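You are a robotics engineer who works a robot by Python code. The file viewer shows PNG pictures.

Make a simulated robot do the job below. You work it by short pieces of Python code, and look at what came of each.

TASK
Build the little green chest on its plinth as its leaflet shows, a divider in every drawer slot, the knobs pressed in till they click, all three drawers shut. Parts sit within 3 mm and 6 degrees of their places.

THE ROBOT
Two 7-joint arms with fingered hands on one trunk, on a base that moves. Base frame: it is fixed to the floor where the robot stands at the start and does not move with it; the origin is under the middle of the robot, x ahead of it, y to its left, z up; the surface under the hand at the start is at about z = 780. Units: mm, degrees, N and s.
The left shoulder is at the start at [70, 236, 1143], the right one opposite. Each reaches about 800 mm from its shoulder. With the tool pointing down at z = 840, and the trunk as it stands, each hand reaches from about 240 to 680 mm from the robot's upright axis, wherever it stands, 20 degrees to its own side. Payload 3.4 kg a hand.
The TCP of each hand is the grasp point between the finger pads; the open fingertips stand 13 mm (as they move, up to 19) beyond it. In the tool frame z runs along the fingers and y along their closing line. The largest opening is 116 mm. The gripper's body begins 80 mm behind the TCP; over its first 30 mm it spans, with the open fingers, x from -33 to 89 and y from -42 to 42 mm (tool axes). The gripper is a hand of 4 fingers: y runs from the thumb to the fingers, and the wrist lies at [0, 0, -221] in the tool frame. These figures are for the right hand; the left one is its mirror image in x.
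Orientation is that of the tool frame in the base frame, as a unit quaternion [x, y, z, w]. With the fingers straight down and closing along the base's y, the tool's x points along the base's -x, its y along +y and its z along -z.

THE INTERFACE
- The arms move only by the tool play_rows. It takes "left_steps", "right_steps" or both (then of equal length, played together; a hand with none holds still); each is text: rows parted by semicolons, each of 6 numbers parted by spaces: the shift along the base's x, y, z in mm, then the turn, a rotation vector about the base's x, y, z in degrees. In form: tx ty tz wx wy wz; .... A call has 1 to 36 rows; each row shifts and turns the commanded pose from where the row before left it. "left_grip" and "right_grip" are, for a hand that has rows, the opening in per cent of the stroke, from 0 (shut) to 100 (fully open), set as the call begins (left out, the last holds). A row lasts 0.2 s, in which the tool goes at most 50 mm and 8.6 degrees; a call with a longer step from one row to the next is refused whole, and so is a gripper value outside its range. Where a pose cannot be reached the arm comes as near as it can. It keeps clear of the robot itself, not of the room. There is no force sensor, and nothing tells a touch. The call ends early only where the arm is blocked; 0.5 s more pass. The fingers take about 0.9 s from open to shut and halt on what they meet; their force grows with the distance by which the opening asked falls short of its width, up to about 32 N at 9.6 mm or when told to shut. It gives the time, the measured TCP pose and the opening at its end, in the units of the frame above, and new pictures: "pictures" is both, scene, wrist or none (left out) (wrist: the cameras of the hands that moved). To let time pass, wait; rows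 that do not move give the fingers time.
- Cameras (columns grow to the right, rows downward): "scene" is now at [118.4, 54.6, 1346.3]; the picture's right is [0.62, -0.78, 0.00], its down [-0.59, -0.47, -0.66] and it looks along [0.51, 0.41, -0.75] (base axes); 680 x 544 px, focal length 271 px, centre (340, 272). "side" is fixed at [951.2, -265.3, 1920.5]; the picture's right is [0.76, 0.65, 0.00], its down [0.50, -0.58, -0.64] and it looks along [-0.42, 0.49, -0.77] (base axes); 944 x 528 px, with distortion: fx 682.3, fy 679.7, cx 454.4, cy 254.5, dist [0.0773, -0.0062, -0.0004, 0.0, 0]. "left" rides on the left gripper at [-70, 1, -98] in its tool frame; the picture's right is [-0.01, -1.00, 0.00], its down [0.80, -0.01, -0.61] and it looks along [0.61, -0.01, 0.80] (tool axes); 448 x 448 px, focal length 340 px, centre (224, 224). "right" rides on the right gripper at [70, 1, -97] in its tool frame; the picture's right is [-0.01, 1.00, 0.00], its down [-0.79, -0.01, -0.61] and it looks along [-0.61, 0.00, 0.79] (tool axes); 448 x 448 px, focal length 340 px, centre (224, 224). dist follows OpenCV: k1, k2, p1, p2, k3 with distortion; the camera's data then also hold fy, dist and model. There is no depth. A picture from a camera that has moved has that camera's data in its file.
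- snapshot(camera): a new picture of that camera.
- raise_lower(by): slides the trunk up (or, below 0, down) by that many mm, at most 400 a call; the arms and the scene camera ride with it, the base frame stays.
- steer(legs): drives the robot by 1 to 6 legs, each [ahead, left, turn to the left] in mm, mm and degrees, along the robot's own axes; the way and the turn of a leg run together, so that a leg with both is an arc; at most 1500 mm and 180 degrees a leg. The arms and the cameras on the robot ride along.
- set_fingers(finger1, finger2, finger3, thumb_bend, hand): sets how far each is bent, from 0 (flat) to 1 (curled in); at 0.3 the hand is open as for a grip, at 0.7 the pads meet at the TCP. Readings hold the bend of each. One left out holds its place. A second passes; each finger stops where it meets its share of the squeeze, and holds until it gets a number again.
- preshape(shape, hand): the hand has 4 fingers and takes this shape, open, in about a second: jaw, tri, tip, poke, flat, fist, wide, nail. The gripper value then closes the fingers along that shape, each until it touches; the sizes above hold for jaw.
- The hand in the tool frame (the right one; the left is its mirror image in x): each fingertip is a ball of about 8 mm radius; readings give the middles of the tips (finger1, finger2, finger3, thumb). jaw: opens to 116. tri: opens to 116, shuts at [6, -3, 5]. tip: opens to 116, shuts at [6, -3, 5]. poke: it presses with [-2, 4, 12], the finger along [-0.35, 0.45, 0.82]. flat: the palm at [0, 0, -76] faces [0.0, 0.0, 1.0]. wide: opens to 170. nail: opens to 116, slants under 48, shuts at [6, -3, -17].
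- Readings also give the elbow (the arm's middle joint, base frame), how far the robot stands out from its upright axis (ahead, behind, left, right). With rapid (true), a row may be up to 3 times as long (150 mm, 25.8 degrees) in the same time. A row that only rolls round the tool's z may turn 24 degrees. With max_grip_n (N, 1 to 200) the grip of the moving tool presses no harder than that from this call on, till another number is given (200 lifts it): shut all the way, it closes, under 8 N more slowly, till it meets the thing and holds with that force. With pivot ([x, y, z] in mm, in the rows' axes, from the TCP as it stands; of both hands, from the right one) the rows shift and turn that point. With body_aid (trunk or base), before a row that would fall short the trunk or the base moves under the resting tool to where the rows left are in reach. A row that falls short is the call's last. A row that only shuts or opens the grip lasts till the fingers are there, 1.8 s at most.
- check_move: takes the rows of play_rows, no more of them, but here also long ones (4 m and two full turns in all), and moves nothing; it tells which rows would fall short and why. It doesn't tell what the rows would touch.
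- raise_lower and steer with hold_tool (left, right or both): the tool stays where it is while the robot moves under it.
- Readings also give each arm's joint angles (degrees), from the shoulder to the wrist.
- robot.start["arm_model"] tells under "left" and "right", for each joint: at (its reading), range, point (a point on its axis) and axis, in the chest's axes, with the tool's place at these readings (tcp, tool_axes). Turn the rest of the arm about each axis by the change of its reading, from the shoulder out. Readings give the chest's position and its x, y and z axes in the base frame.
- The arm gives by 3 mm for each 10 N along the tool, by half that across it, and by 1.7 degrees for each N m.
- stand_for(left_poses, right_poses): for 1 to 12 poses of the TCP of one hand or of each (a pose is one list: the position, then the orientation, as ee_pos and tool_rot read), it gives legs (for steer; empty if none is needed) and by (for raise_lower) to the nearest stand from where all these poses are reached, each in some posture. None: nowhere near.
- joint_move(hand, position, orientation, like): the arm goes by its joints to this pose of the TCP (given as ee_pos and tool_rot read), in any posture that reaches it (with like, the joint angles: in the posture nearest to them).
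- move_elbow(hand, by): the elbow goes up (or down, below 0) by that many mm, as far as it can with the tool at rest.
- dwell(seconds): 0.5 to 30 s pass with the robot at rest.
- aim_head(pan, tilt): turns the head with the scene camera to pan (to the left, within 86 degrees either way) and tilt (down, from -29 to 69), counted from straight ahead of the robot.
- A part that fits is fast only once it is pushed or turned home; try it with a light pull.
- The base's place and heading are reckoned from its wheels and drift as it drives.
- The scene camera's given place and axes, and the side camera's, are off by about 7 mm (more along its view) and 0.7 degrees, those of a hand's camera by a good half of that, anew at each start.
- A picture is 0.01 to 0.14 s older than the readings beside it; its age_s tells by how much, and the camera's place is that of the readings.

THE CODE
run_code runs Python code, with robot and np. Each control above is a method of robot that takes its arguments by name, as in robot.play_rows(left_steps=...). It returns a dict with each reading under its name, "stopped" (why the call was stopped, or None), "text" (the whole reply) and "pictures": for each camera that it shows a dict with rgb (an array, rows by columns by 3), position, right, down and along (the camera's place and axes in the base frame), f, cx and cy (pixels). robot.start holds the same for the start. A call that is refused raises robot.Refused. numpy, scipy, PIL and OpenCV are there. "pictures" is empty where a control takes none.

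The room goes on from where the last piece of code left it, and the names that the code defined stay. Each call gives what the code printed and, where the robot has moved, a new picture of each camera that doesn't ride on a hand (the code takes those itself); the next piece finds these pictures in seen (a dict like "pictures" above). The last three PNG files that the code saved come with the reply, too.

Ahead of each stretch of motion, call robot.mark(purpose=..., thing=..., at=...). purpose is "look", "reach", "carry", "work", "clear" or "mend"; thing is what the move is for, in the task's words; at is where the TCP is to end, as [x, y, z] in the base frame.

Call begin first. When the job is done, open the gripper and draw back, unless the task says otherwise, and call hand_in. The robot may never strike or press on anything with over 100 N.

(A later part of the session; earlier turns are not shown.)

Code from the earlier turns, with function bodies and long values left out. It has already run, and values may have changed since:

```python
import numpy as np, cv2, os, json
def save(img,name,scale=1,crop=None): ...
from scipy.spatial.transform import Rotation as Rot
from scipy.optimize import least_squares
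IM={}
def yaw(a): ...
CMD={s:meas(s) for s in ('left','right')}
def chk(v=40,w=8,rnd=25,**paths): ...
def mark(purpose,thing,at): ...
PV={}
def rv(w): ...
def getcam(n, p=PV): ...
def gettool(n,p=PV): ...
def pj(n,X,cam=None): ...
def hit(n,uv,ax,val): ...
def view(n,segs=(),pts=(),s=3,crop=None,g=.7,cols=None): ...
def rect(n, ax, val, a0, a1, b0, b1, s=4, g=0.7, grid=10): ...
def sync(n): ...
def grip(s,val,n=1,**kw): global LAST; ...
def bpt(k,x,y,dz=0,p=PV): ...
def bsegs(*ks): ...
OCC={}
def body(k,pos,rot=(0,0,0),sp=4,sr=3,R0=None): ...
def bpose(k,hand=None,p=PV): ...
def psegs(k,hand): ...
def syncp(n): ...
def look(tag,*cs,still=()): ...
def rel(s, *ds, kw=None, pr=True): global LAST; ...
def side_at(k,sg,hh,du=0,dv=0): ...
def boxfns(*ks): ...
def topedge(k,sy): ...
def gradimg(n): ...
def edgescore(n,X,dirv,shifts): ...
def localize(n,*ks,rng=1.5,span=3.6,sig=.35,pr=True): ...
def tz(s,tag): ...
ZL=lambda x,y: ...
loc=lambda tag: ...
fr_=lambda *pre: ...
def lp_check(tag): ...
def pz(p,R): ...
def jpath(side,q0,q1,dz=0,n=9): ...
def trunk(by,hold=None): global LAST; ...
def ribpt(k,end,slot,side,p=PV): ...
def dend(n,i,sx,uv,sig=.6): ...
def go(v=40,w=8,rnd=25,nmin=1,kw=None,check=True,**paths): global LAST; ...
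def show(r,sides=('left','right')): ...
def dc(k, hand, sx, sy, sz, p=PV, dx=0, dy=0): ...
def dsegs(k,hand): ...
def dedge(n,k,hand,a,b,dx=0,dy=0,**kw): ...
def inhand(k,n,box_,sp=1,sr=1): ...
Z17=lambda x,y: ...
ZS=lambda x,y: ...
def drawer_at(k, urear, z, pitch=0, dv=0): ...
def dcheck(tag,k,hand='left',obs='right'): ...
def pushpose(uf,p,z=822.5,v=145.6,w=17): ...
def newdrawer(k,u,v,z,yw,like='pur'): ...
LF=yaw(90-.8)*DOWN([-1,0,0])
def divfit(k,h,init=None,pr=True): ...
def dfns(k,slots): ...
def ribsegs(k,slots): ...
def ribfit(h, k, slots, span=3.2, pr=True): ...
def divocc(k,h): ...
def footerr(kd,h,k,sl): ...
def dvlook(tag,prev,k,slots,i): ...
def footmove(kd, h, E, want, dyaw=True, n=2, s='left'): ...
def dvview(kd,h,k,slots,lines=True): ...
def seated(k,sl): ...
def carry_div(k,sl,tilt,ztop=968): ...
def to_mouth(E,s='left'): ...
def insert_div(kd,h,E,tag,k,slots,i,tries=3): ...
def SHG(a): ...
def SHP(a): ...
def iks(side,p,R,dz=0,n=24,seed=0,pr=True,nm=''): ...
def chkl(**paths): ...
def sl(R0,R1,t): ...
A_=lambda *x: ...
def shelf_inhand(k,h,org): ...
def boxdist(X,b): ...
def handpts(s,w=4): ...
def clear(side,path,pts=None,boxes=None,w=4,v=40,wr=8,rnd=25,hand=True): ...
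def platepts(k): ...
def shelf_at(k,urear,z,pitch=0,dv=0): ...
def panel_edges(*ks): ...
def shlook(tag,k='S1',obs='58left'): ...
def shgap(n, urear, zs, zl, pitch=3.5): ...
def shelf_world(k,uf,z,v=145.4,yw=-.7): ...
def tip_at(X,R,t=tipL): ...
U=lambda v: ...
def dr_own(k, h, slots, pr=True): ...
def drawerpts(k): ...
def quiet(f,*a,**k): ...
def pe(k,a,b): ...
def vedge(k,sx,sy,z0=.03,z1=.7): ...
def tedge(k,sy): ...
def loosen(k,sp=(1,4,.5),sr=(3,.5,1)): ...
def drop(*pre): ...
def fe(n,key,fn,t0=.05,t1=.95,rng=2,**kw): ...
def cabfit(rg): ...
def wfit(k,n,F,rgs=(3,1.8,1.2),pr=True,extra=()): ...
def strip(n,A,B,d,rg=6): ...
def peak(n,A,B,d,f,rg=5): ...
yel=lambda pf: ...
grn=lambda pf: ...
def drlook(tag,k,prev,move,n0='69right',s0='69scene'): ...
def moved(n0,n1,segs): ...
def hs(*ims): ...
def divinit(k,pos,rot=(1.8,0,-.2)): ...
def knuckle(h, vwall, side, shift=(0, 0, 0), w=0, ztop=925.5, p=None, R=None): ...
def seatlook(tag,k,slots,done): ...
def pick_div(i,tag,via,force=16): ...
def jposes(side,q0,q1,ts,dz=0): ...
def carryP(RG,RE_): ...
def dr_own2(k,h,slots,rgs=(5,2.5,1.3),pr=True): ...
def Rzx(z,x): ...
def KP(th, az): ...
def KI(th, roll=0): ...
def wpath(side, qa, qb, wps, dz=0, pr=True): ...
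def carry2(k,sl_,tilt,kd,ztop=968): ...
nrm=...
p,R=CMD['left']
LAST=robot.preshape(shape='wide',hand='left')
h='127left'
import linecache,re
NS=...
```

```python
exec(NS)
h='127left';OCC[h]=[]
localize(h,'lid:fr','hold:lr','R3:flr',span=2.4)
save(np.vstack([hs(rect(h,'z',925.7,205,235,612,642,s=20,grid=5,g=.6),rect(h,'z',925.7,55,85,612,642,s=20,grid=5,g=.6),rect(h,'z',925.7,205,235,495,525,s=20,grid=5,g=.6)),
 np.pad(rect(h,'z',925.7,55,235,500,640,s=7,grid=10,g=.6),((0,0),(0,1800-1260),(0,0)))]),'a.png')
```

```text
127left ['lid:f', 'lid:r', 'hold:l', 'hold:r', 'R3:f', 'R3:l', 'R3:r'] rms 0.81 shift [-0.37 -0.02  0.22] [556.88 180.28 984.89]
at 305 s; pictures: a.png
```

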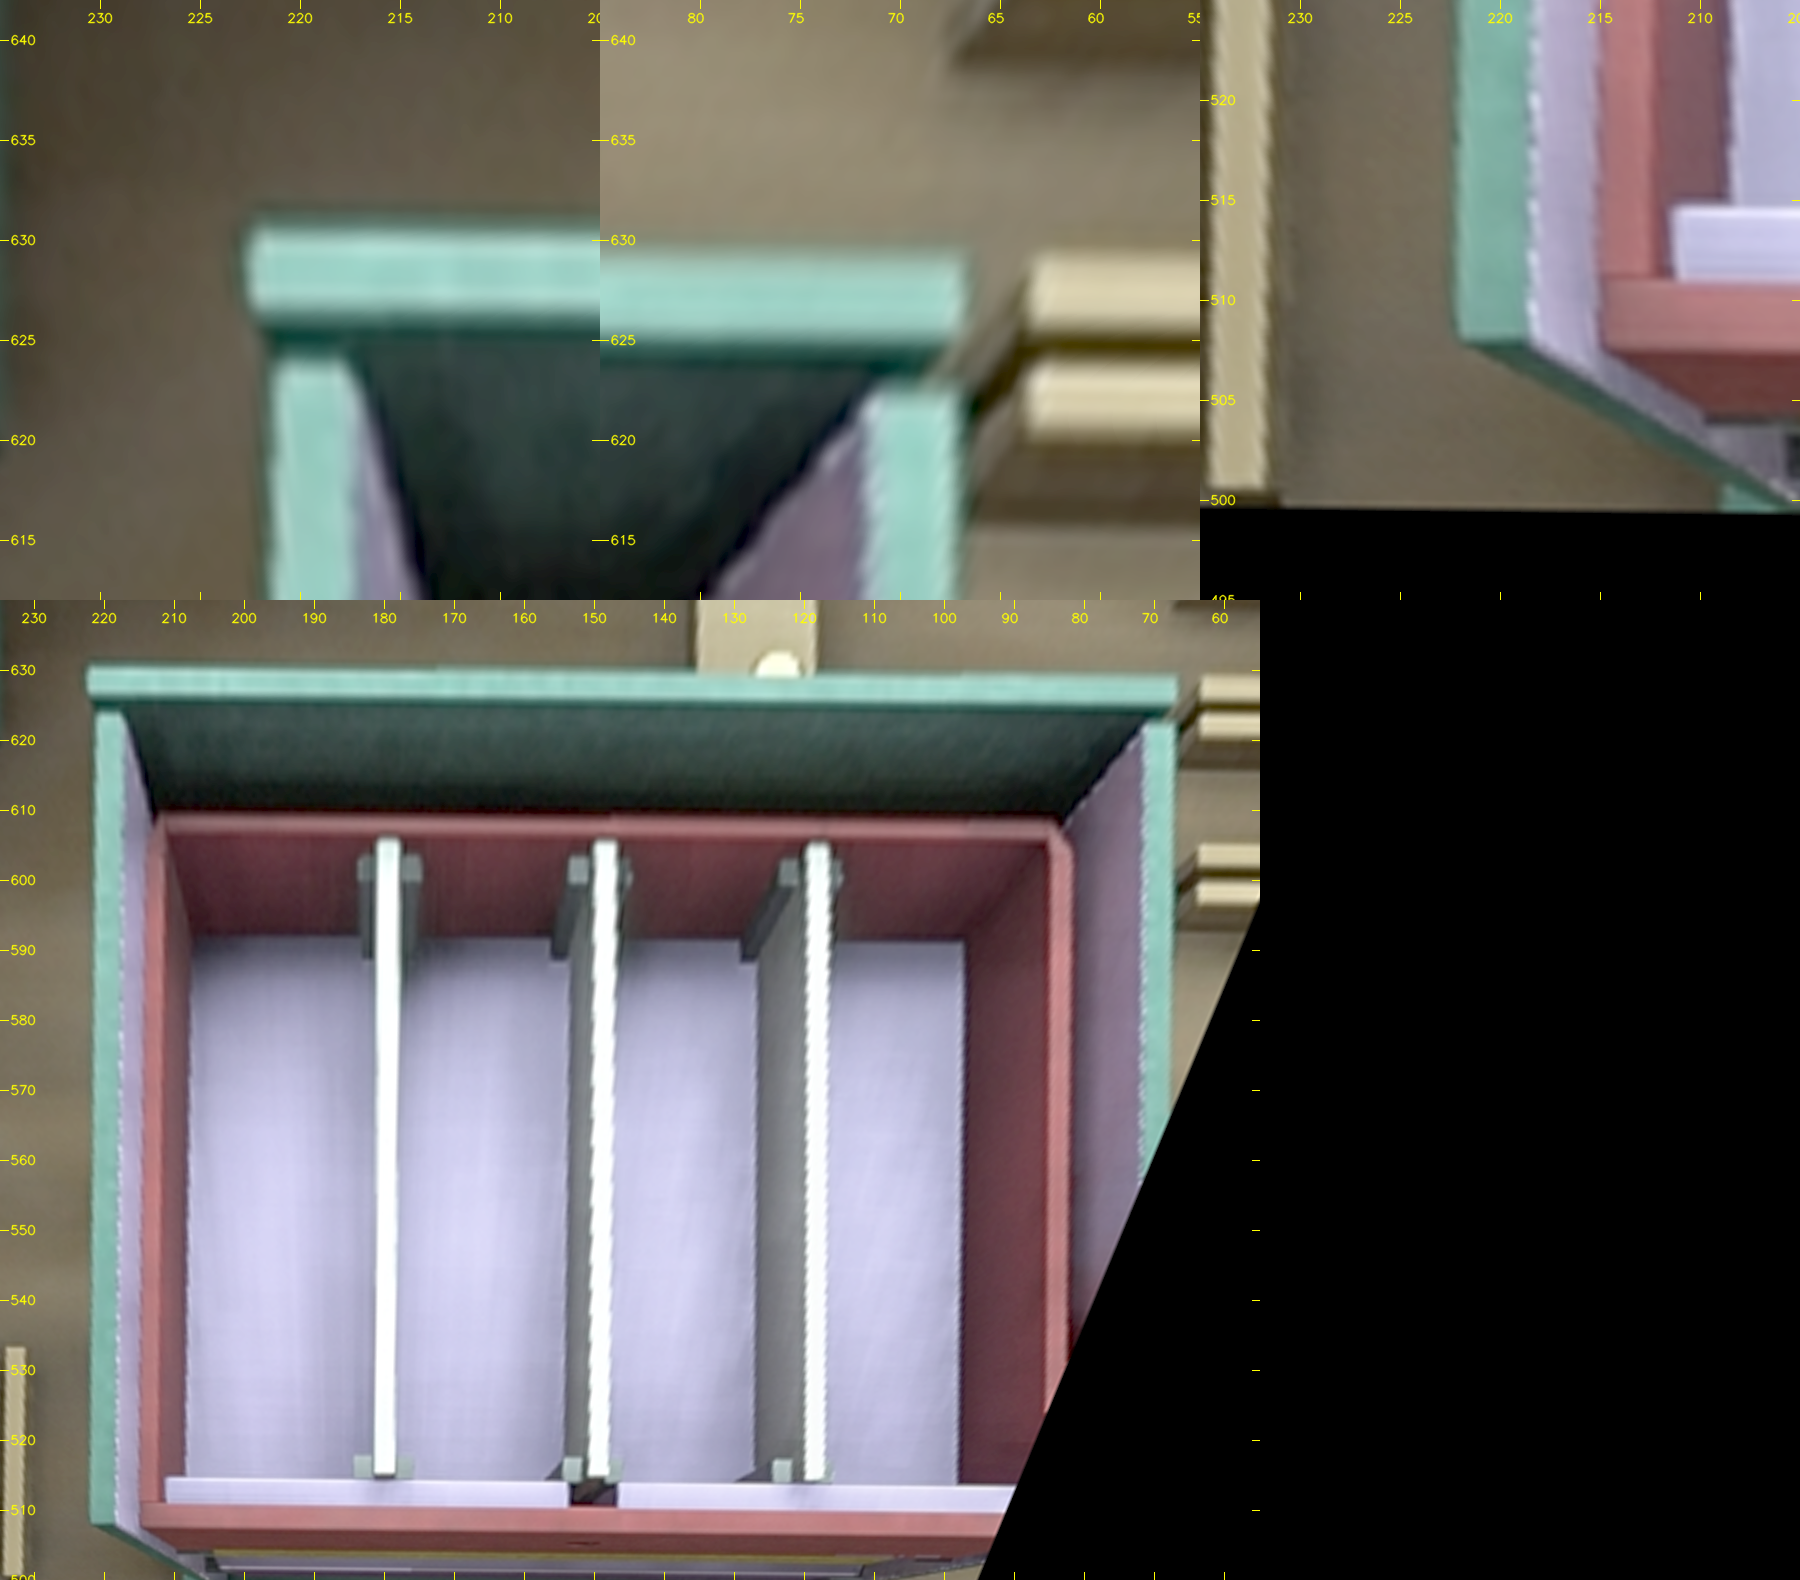

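```python
print('leaflet corner',hit('127scene',[227.5,301.5],'z',785))
def tri(*obs):
    A=np.zeros((3,3));bb=np.zeros(3)
    for n,uv in obs:
        o,R=getcam(n);d=R@nrm(n,uv);d/=np.linalg.norm(d);M=np.eye(3)-np.outer(d,d);A+=M;bb+=M@o
    X=np.linalg.solve(A,bb);return X,[np.round(pj(n,X)-uv,1) for n,uv in obs]
look('127','side')
print('leaflet top right',tri(('127scene',[210,202]),('127right',[280.5,257.5])))
print('sill edge',tri(('127left',[224,393.5]),('122left',[224,393.5])))
LLg=yaw(-90-.55+.7)*LF;print(LLg.apply([0,1,0]))
H1=np.array([801.6,366.6,1018.])
r=chk(left=[(np.array([690,280,1005.]),sl(LF,LLg,.55)),(H1,LLg)])
save(hs(view('127scene',[([905,200,895],[905,500,895]),([905,200,870],[905,500,870])],s=3,crop=(100,170,400,330)),view('127side',[([905,200,895],[905,500,895]),([905,200,870],[905,500,870])],s=3,crop=(520,100,780,330))),'a.png')
```

```text
leaflet corner [723.55 497.17 785.  ]
leaflet top right (array([ 872.56,  485.1 , 1041.94]), [array([-0.6,  0.6]), array([0.3, 0.9])])
sill edge (array([17494.59,    37.59, -7205.17]), [array([ 0.3, -1.8]), array([-0.3,  1.8])])
[-1.    0.01  0.  ]
14 rows: every row is in reach
left fingertips at the last pose, as now bent (base frame): [[498.0, 636.0, 1028.0], [513.0, 601.0, 1028.0], [683.0, 672.0, 1028.0], [669.0, 707.0, 1029.0]]
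at 305 s; pictures: scene, side, a.png
```

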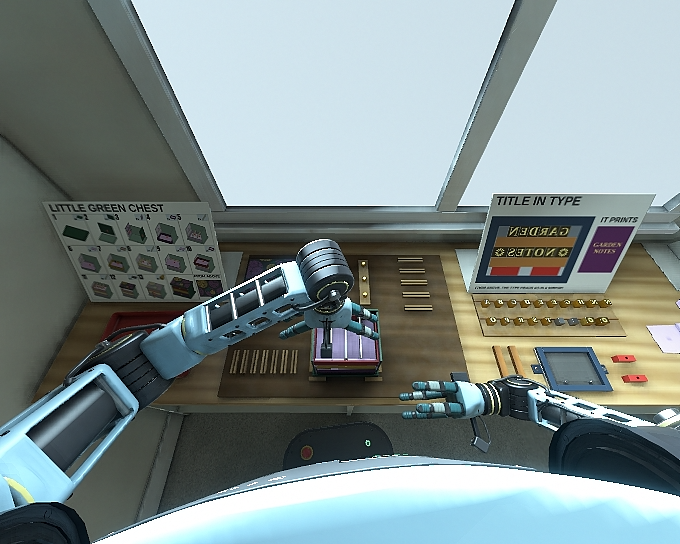

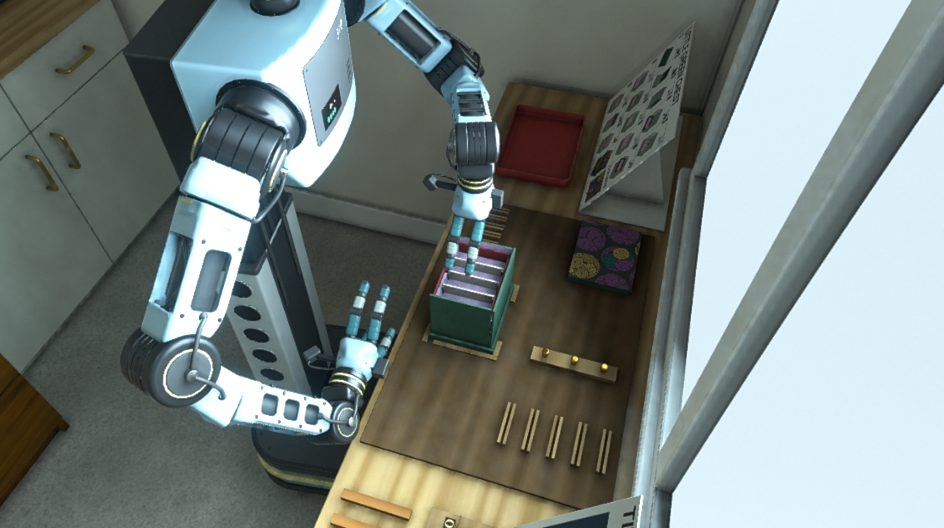

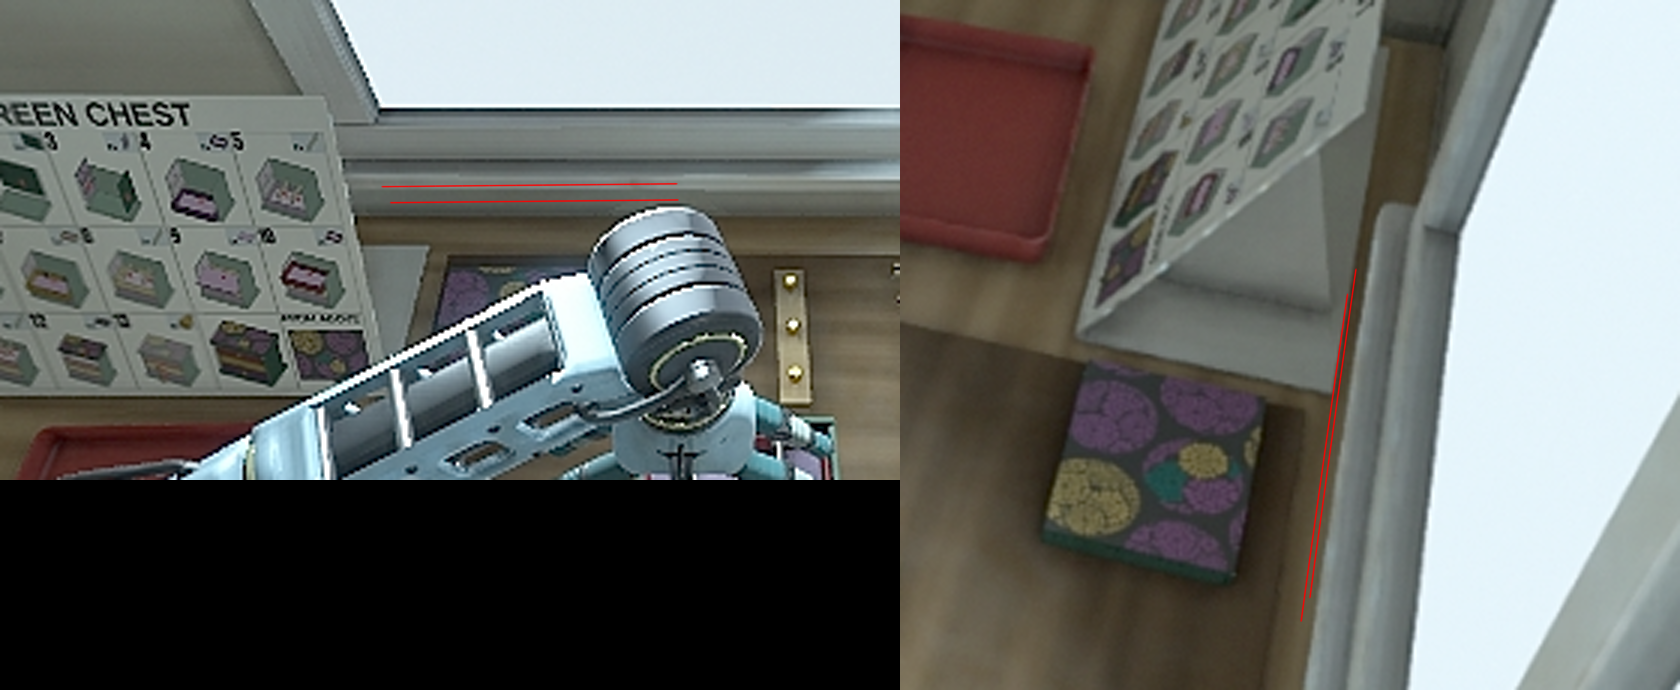

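```python
sync('127left')
go(left=[(np.array([690,280,1005.]),sl(LF,LLg,.55)),(H1,LLg)],kw=dict(left_grip=87,max_grip_n=200))
print(LAST['left_fingertips'],LAST['left_bend'])
look('128','left','right','scene','side',still={'right':'106right'})
save(hs(view('128left',bsegs('lid'),s=2),view('128right',s=2)),'a.png')
```

```text
left [ 800.1  365.  1017.6] err [-1.5 -1.6 -0.4] rot [-0.3  0.1 -0.3] w 148.9 q [  71   13  -69   47 -114   89   23] 
[[-19.6, 82.2, -5.3], [18.5, 82.0, -4.9], [19.6, -82.0, -5.1], [-18.2, -82.4, -6.9]] [0.13, 0.13, 0.13, 0.31]
at 308 s; pictures: scene, side, a.png
```

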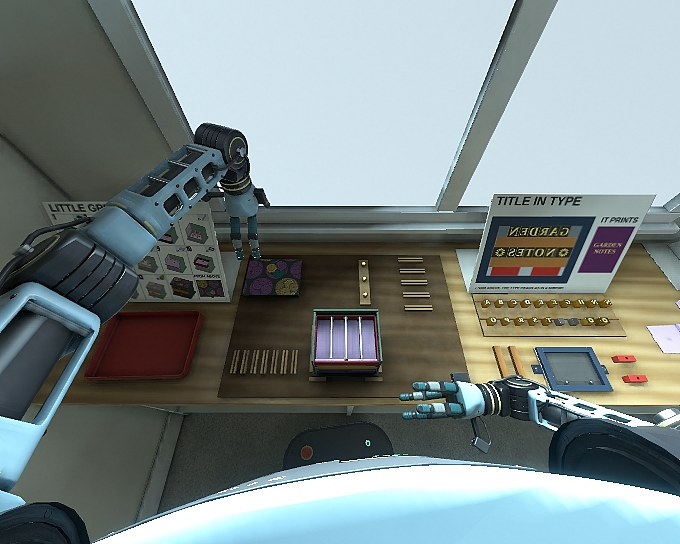

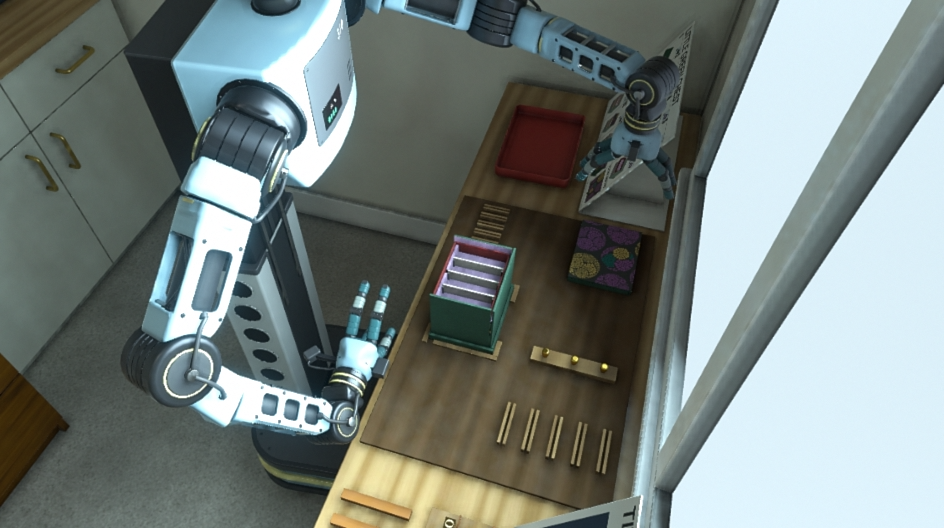

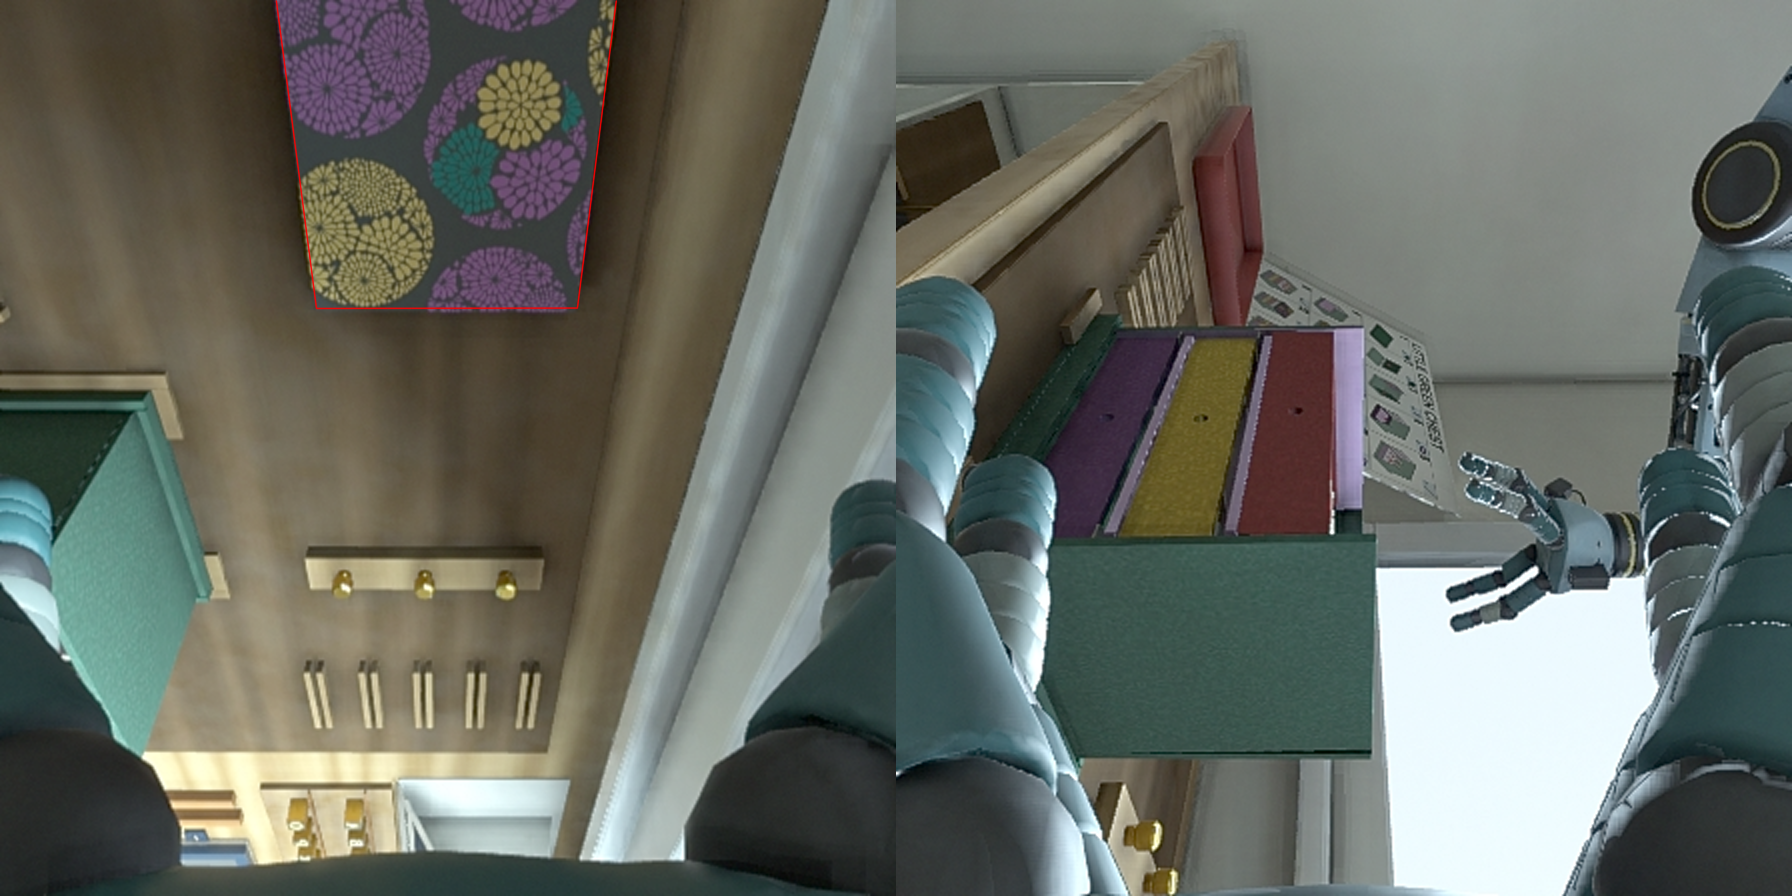

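```python
trunk(-170,'right')
look('129','left','right')
h='129left';OCC[h]=[];localize(h,'lid:fbr',span=2.4)
save(hs(view('129left',bsegs('lid'),s=2),view('129right',s=2)),'a.png')
```

```text
left [801.2 364.3 848.5] err [-0.4 -2.3  0.5] rot [-0.3  0.1 -0.2] w 148.9 q [  71   13  -68   47 -115   89   23] 
right [427.2  12.3 916.3] err [2.2 0.3 1.3] rot [ 0.2 -0.  -0.4] w 114.9 q [-42 107 -32 128  22  62   4] 
129left ['lid:f', 'lid:b', 'lid:r'] rms 0.74 shift [-0.07  0.95 -0.23] [801.75 365.63 847.92]
at 311 s; pictures: scene, side, a.png
```

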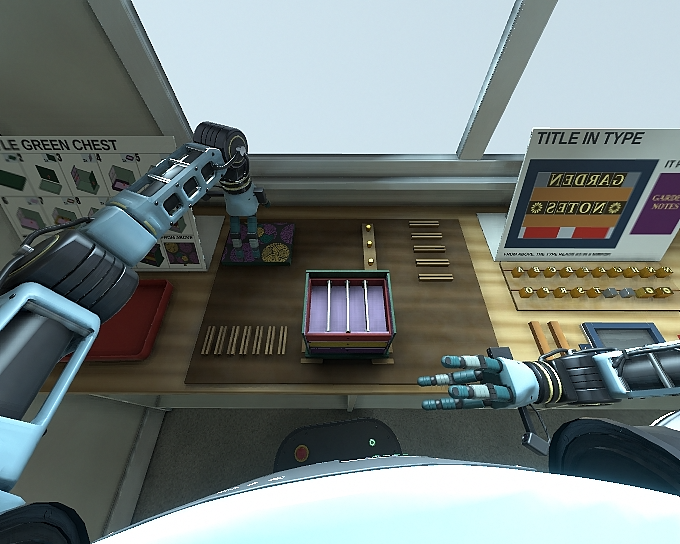

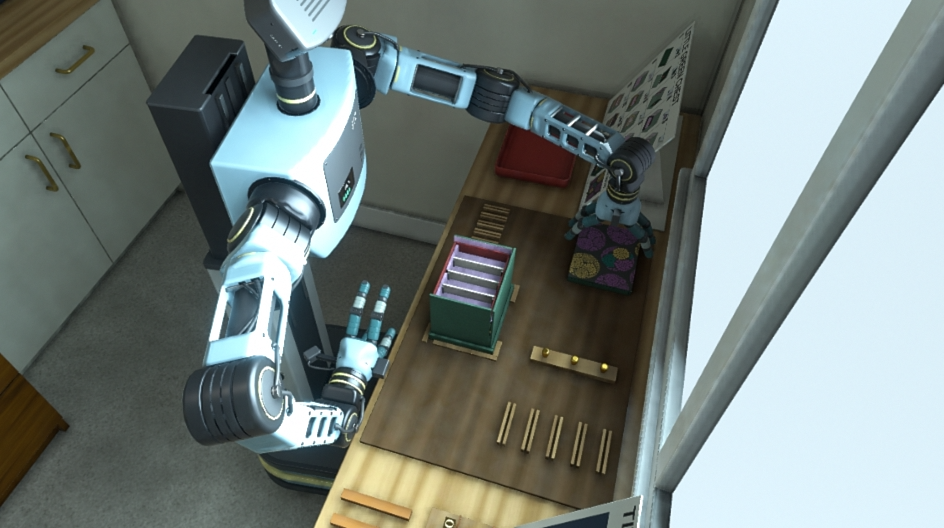

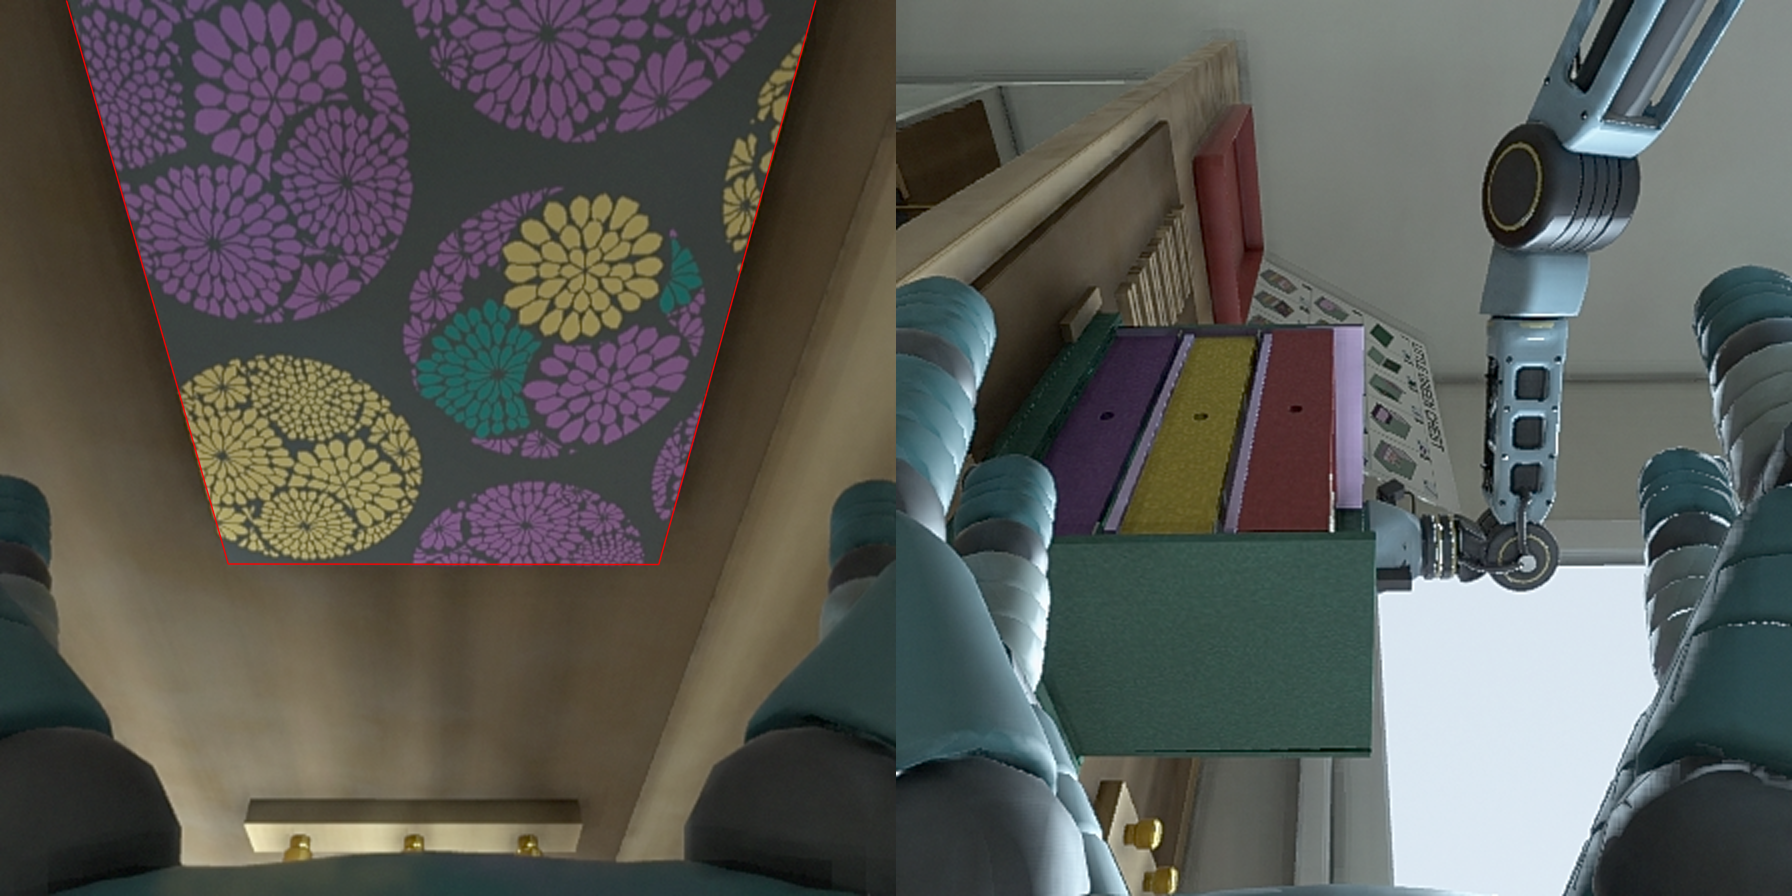

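```python
sync(h);d=np.array([801.6,366.6,798.6])-CMD['left'][0];print(d)
rel('left',(d[0]*.5,d[1]*.5,-12),(d[0]*.5,d[1]*.5,-20),(0,0,(d[2]+32)*.7),(0,0,(d[2]+32)*.3))
look('130','left');h='130left';OCC[h]=[];localize(h,'lid:fbr',span=2.4)
save(view(h,bsegs('lid'),s=2),'a.png')
```

```text
[ -0.15   0.97 -49.32]
left [801.4 364.7 798.6] err [-0.2 -1.9  0. ] rot [-0.  -0.2 -0.2] w 148.9 q [  68   10  -70   39 -116   83   19] 
130left ['lid:f', 'lid:b', 'lid:r'] rms 0.48 shift [0.85 0.32 0.1 ] [802.43 366.12 798.68]
at 313 s; pictures: scene, side, a.png
```

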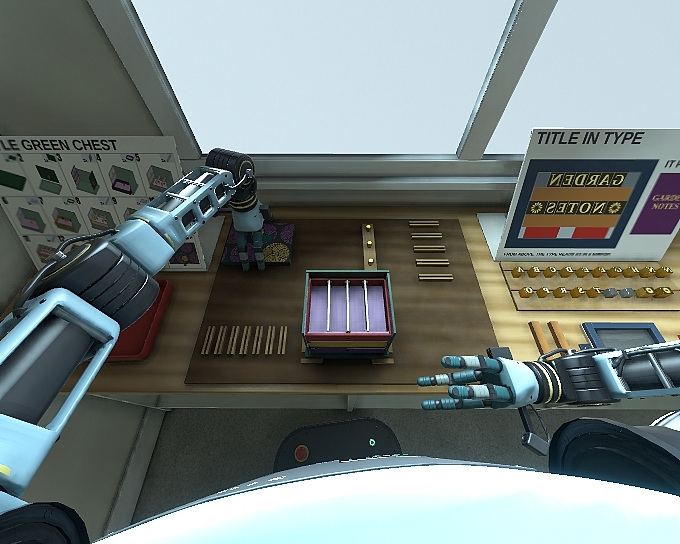

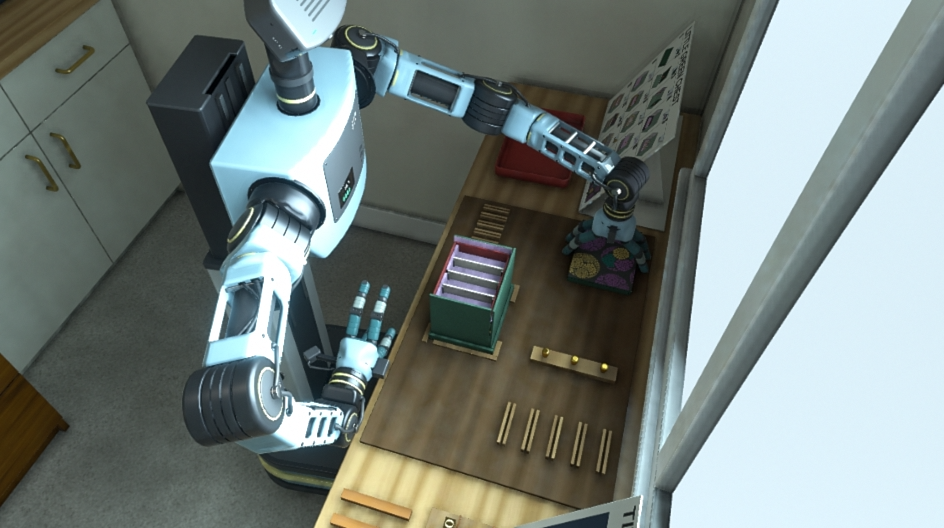

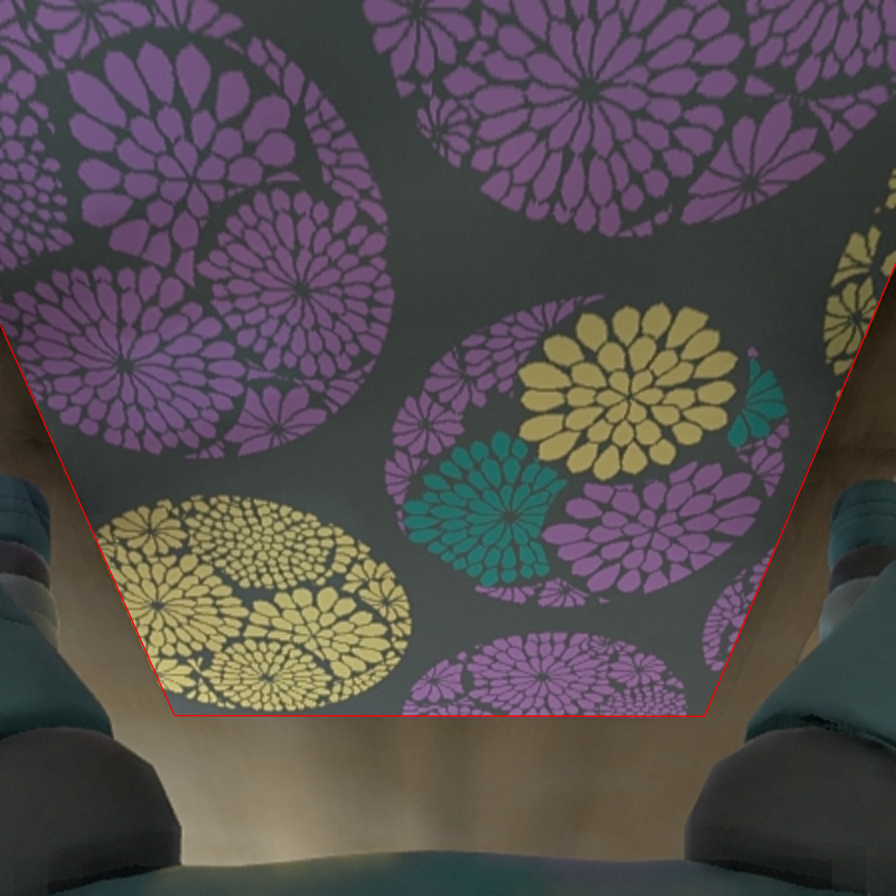

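```python
grip('left',0,max_grip_n=200);print(LAST['left_bend'])
look('131','left')
mark('carry','lid',[568,144.8,925])
rel('left',(0,0,4),(0,0,8),(0,0,8));print(LAST['left_fingertips'])
look('132','left','scene')
save(hs(view('131left',s=2),view('132left',s=2)),'a.png');save(view('132scene',s=6,crop=(200,180,330,300)),'b.png')
```

```text
left [802.  364.8 801.5] err [ 0.4 -1.8  2.9] rot [-0.  -0.2 -0.2] w 119.9 q [  69    9  -70   38 -116   83   19] 
[[-19.0, 71.3, 1.7], [18.9, 71.7, 0.8], [19.8, -71.1, 2.2], [-19.4, -69.7, 0.5]]
[0.24, 0.24, 0.25, 0.33]
left [801.4 365.7 818.9] err [-0.2 -0.9  0.3] rot [ 0.1 -0.1 -0.2] w 119.5 q [  69   12  -70   43 -115   86   21] 
[[-18.9, 71.5, 1.4], [19.0, 71.7, 0.9], [19.8, -71.1, 2.2], [-19.4, -69.7, 0.5]]
at 315 s; pictures: scene, side, a.png, b.png
```

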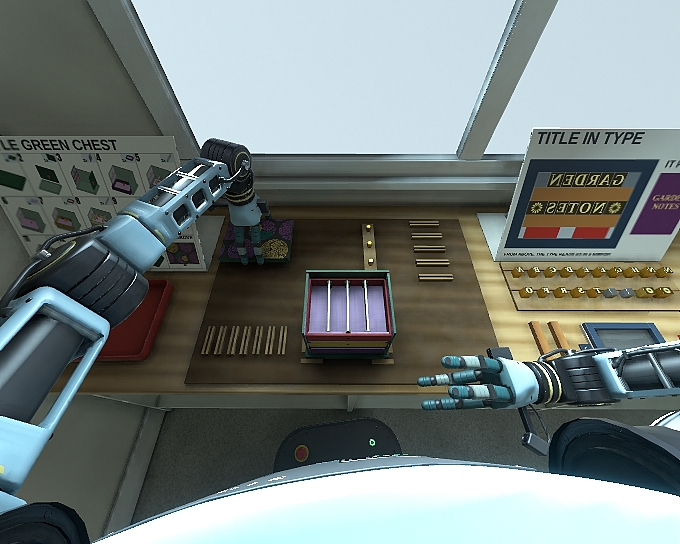

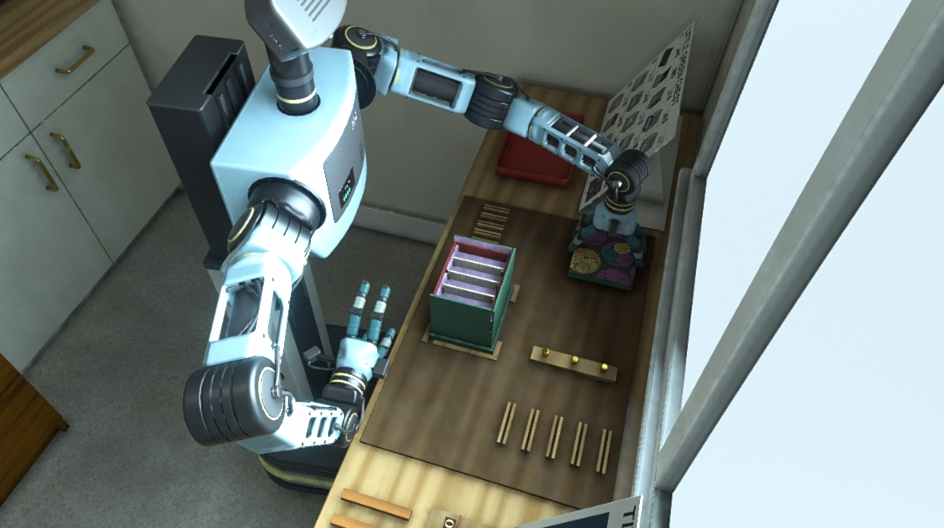

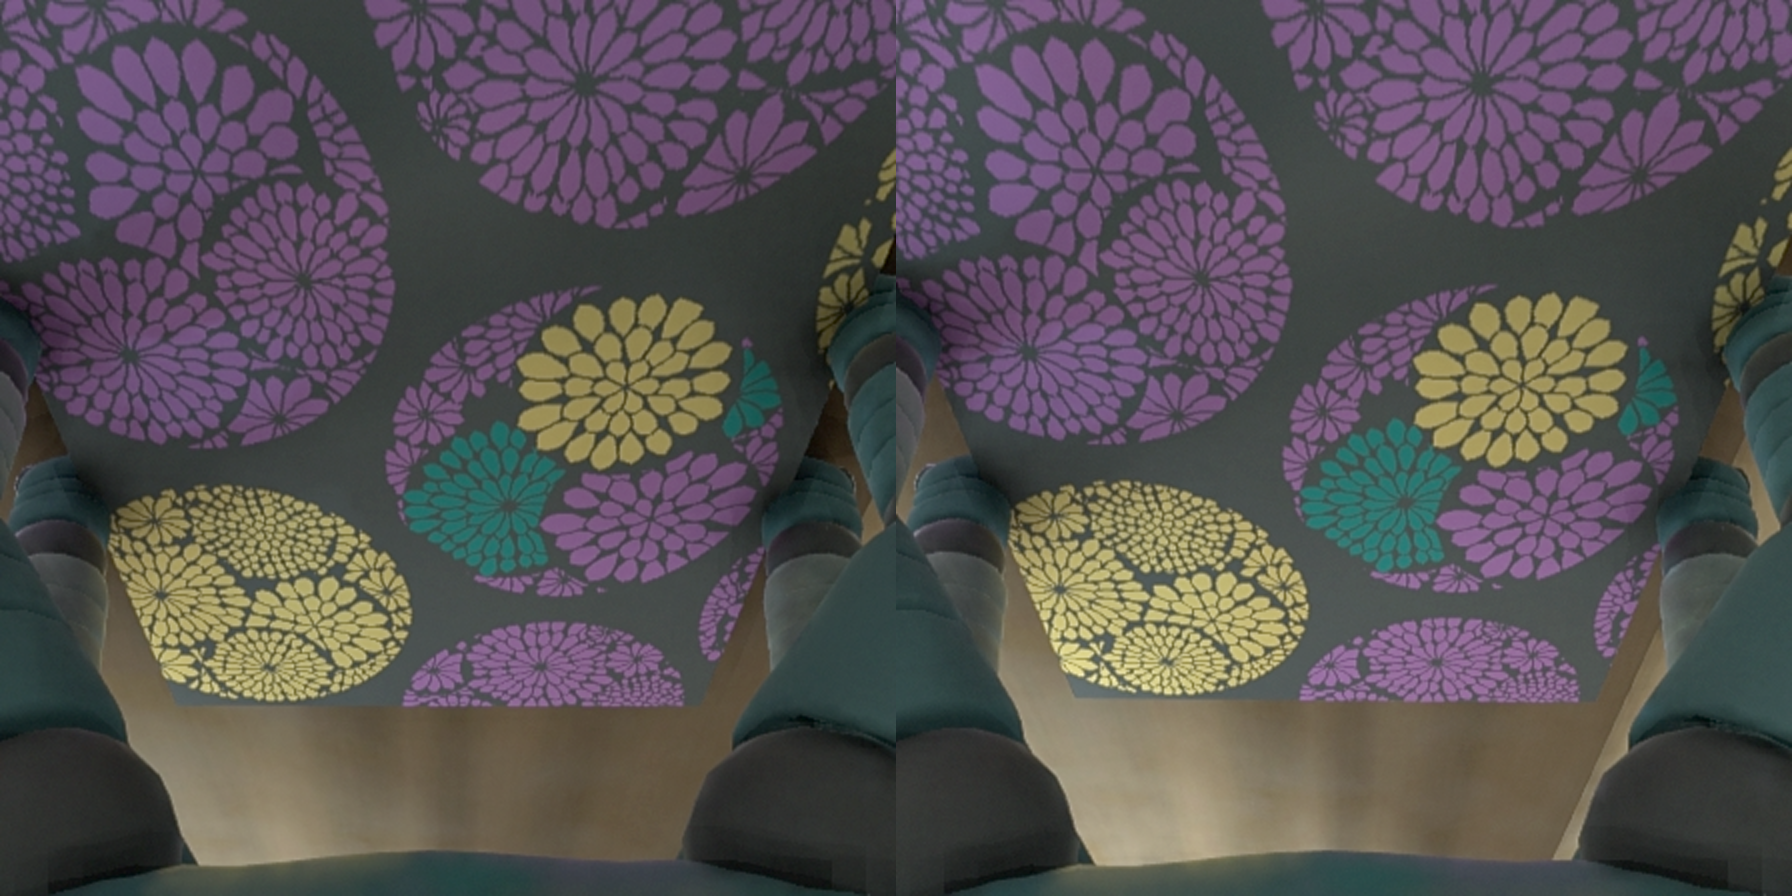

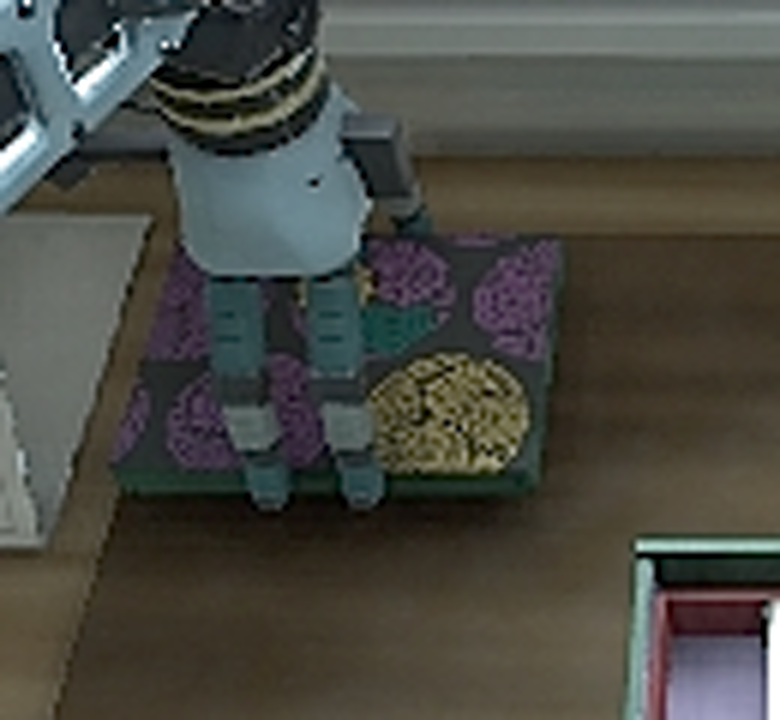

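```python
def lidref(n='130left'):
    g=cv2.cvtColor(IM[n]['rgb'],cv2.COLOR_RGB2GRAY);P=cv2.goodFeaturesToTrack(g,500,.03,6)[:,0]
    X=np.array([hit(n,q,'z',PV['lid.z']) for q in P]);c=bpt('lid',0,0);Rl=yaw(PV['lid.y']).as_matrix();x=(X-c)@Rl
    k=(np.abs(x[:,0])<55)&(np.abs(x[:,1])<80)&(P.min(1)>12)&(P.max(1)<436)
    return g,P[k],x[k]
LG0,LP0,LX0=lidref()
def lidfit(n,k,prev=None,pr=True):
    g=cv2.cvtColor(IM[n]['rgb'],cv2.COLOR_RGB2GRAY)
    if prev is None:
        p,R=gettool('130left');t0=R.T@(bpt('lid',0,0)-p)+[0,0,3];R0=R.T@yaw(PV['lid.y']).as_matrix()
    else: t0,R0=bpose(prev)
    o,Rt=gettool(n);cam=getcam(n)
    def proj(x6,X): return pj(n,o+(t0+x6[:3]+X@(rv(x6[3:])@R0).T)@Rt.T,cam)
    x6=np.zeros(6)
    for it in range(2):
        Hm,_=cv2.findHomography(LP0,proj(x6,LX0));w=cv2.warpPerspective(LG0,Hm,(448,448),flags=cv2.INTER_CUBIC);P1=proj(x6,LX0).astype(np.float32)
        nz=lambda a:np.clip((a-cv2.GaussianBlur(a,(0,0),5))/np.sqrt(cv2.GaussianBlur((a-cv2.GaussianBlur(a,(0,0),5))**2,(0,0),7)+9)*45+128,0,255).astype(np.uint8)
        Q,st,_=cv2.calcOpticalFlowPyrLK(nz(w.astype(np.float32)),nz(g.astype(np.float32)),P1,None,winSize=(15,15),maxLevel=2);ok=st[:,0]>0
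        s=least_squares(lambda x:(proj(x,LX0[ok])-Q[ok]).ravel(),x6,loss='soft_l1',f_scale=.3);x6=s.x
    body(k,t0+x6[:3],R0=rv(x6[3:])@R0,sp=.2,sr=.1)
    t,R=bpose(k,n)
    if pr: print(n,'in hand',bpose(k)[0].round(2),'tilt',(bpose(k)[1]@[0,0,1]).round(4),'world',t.round(1),np.degrees(Rot.from_matrix(R).as_rotvec()).round(2),'res',np.median(np.abs(s.fun)).round(2),ok.sum())
look('133','left')
for n in ('130left','131left','132left','133left'): lidfit(n,'LD'+n[:3])
```

```text
130left in hand [-0.41  0.84 -4.91] tilt [ 0.  0. -1.] world [801.6 366.6 803.6] [-0.01 -0.   -0.55] res 0.0 397
131left in hand [-0.63  0.87 -2.31] tilt [ 0.  0. -1.] world [801.7 365.9 803.4] [-0.08 -0.05 -0.56] res 0.02 397
132left in hand [-0.62  0.75 -1.42] tilt [ 0.01  0.01 -1.  ] world [800.9 366.5 820.2] [ 0.37 -0.42 -0.61] res 0.02 397
133left in hand [-0.62  0.75 -1.42] tilt [ 0.01  0.01 -1.  ] world [800.9 366.5 820.2] [ 0.37 -0.42 -0.61] res 0.02 397
at 315 s; pictures: none, as the robot has not moved
```

```python
LAST=robot.dwell(seconds=3);print(LAST['left_fingertips'],LAST['left_width'])
look('134','left');lidfit('134left','LD134','LD133')
```

```text
[[-18.7, 6.0, 5.0], [19.5, 6.8, 4.6], [19.4, -7.4, 5.2], [-19.1, -7.1, 5.6]] 0.0
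134left in hand [-1.21  0.66  0.25] tilt [-0.05  0.03 -1.  ] world [799.8 367.7 819.9] [-3.28 -1.4   0.24] res 5.13 397
at 318 s; pictures: scene, side
```

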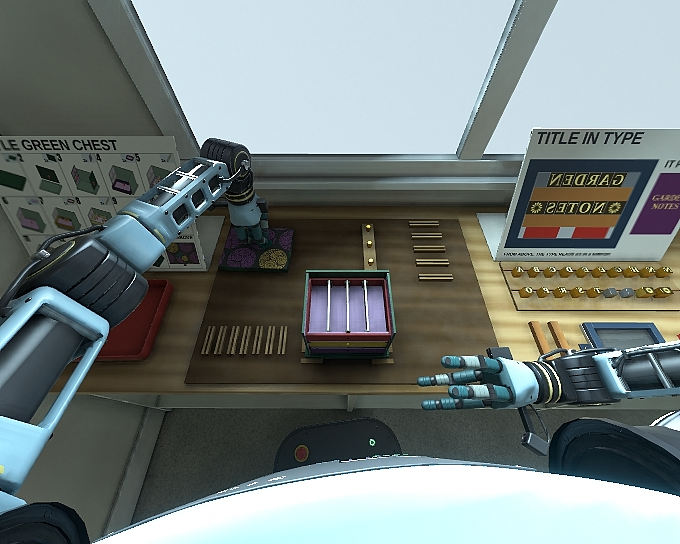

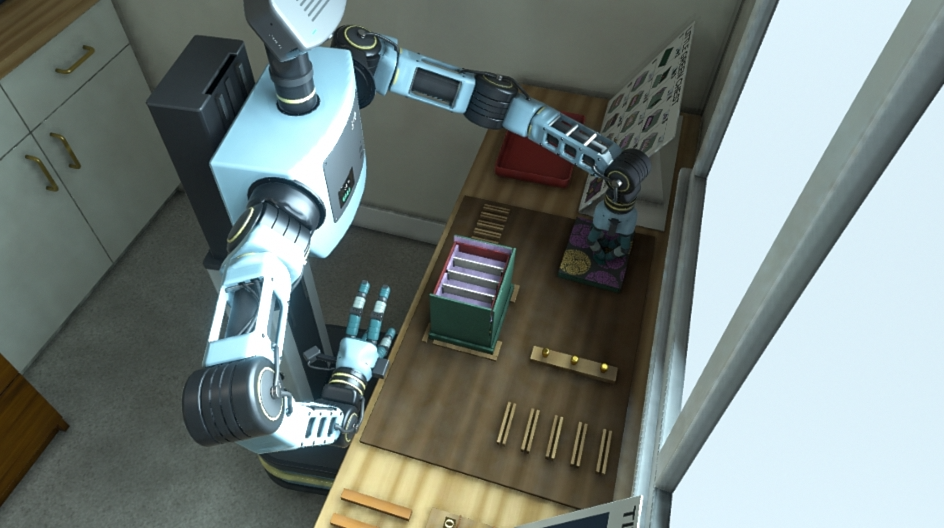

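```python
look('134','scene','side')
save(hs(view('134left',bsegs('lid'),s=2),view('134scene',bsegs('lid'),s=7,crop=(200,180,330,300))),'a.png')
save(hs(view('131left',s=6,crop=(0,120,90,320),g=.5),view('131left',s=6,crop=(358,120,448,320),g=.5),view('128right',s=10,crop=(265,215,345,335),g=.6)),'b.png')
```

```text
at 318 s; pictures: a.png, b.png
```

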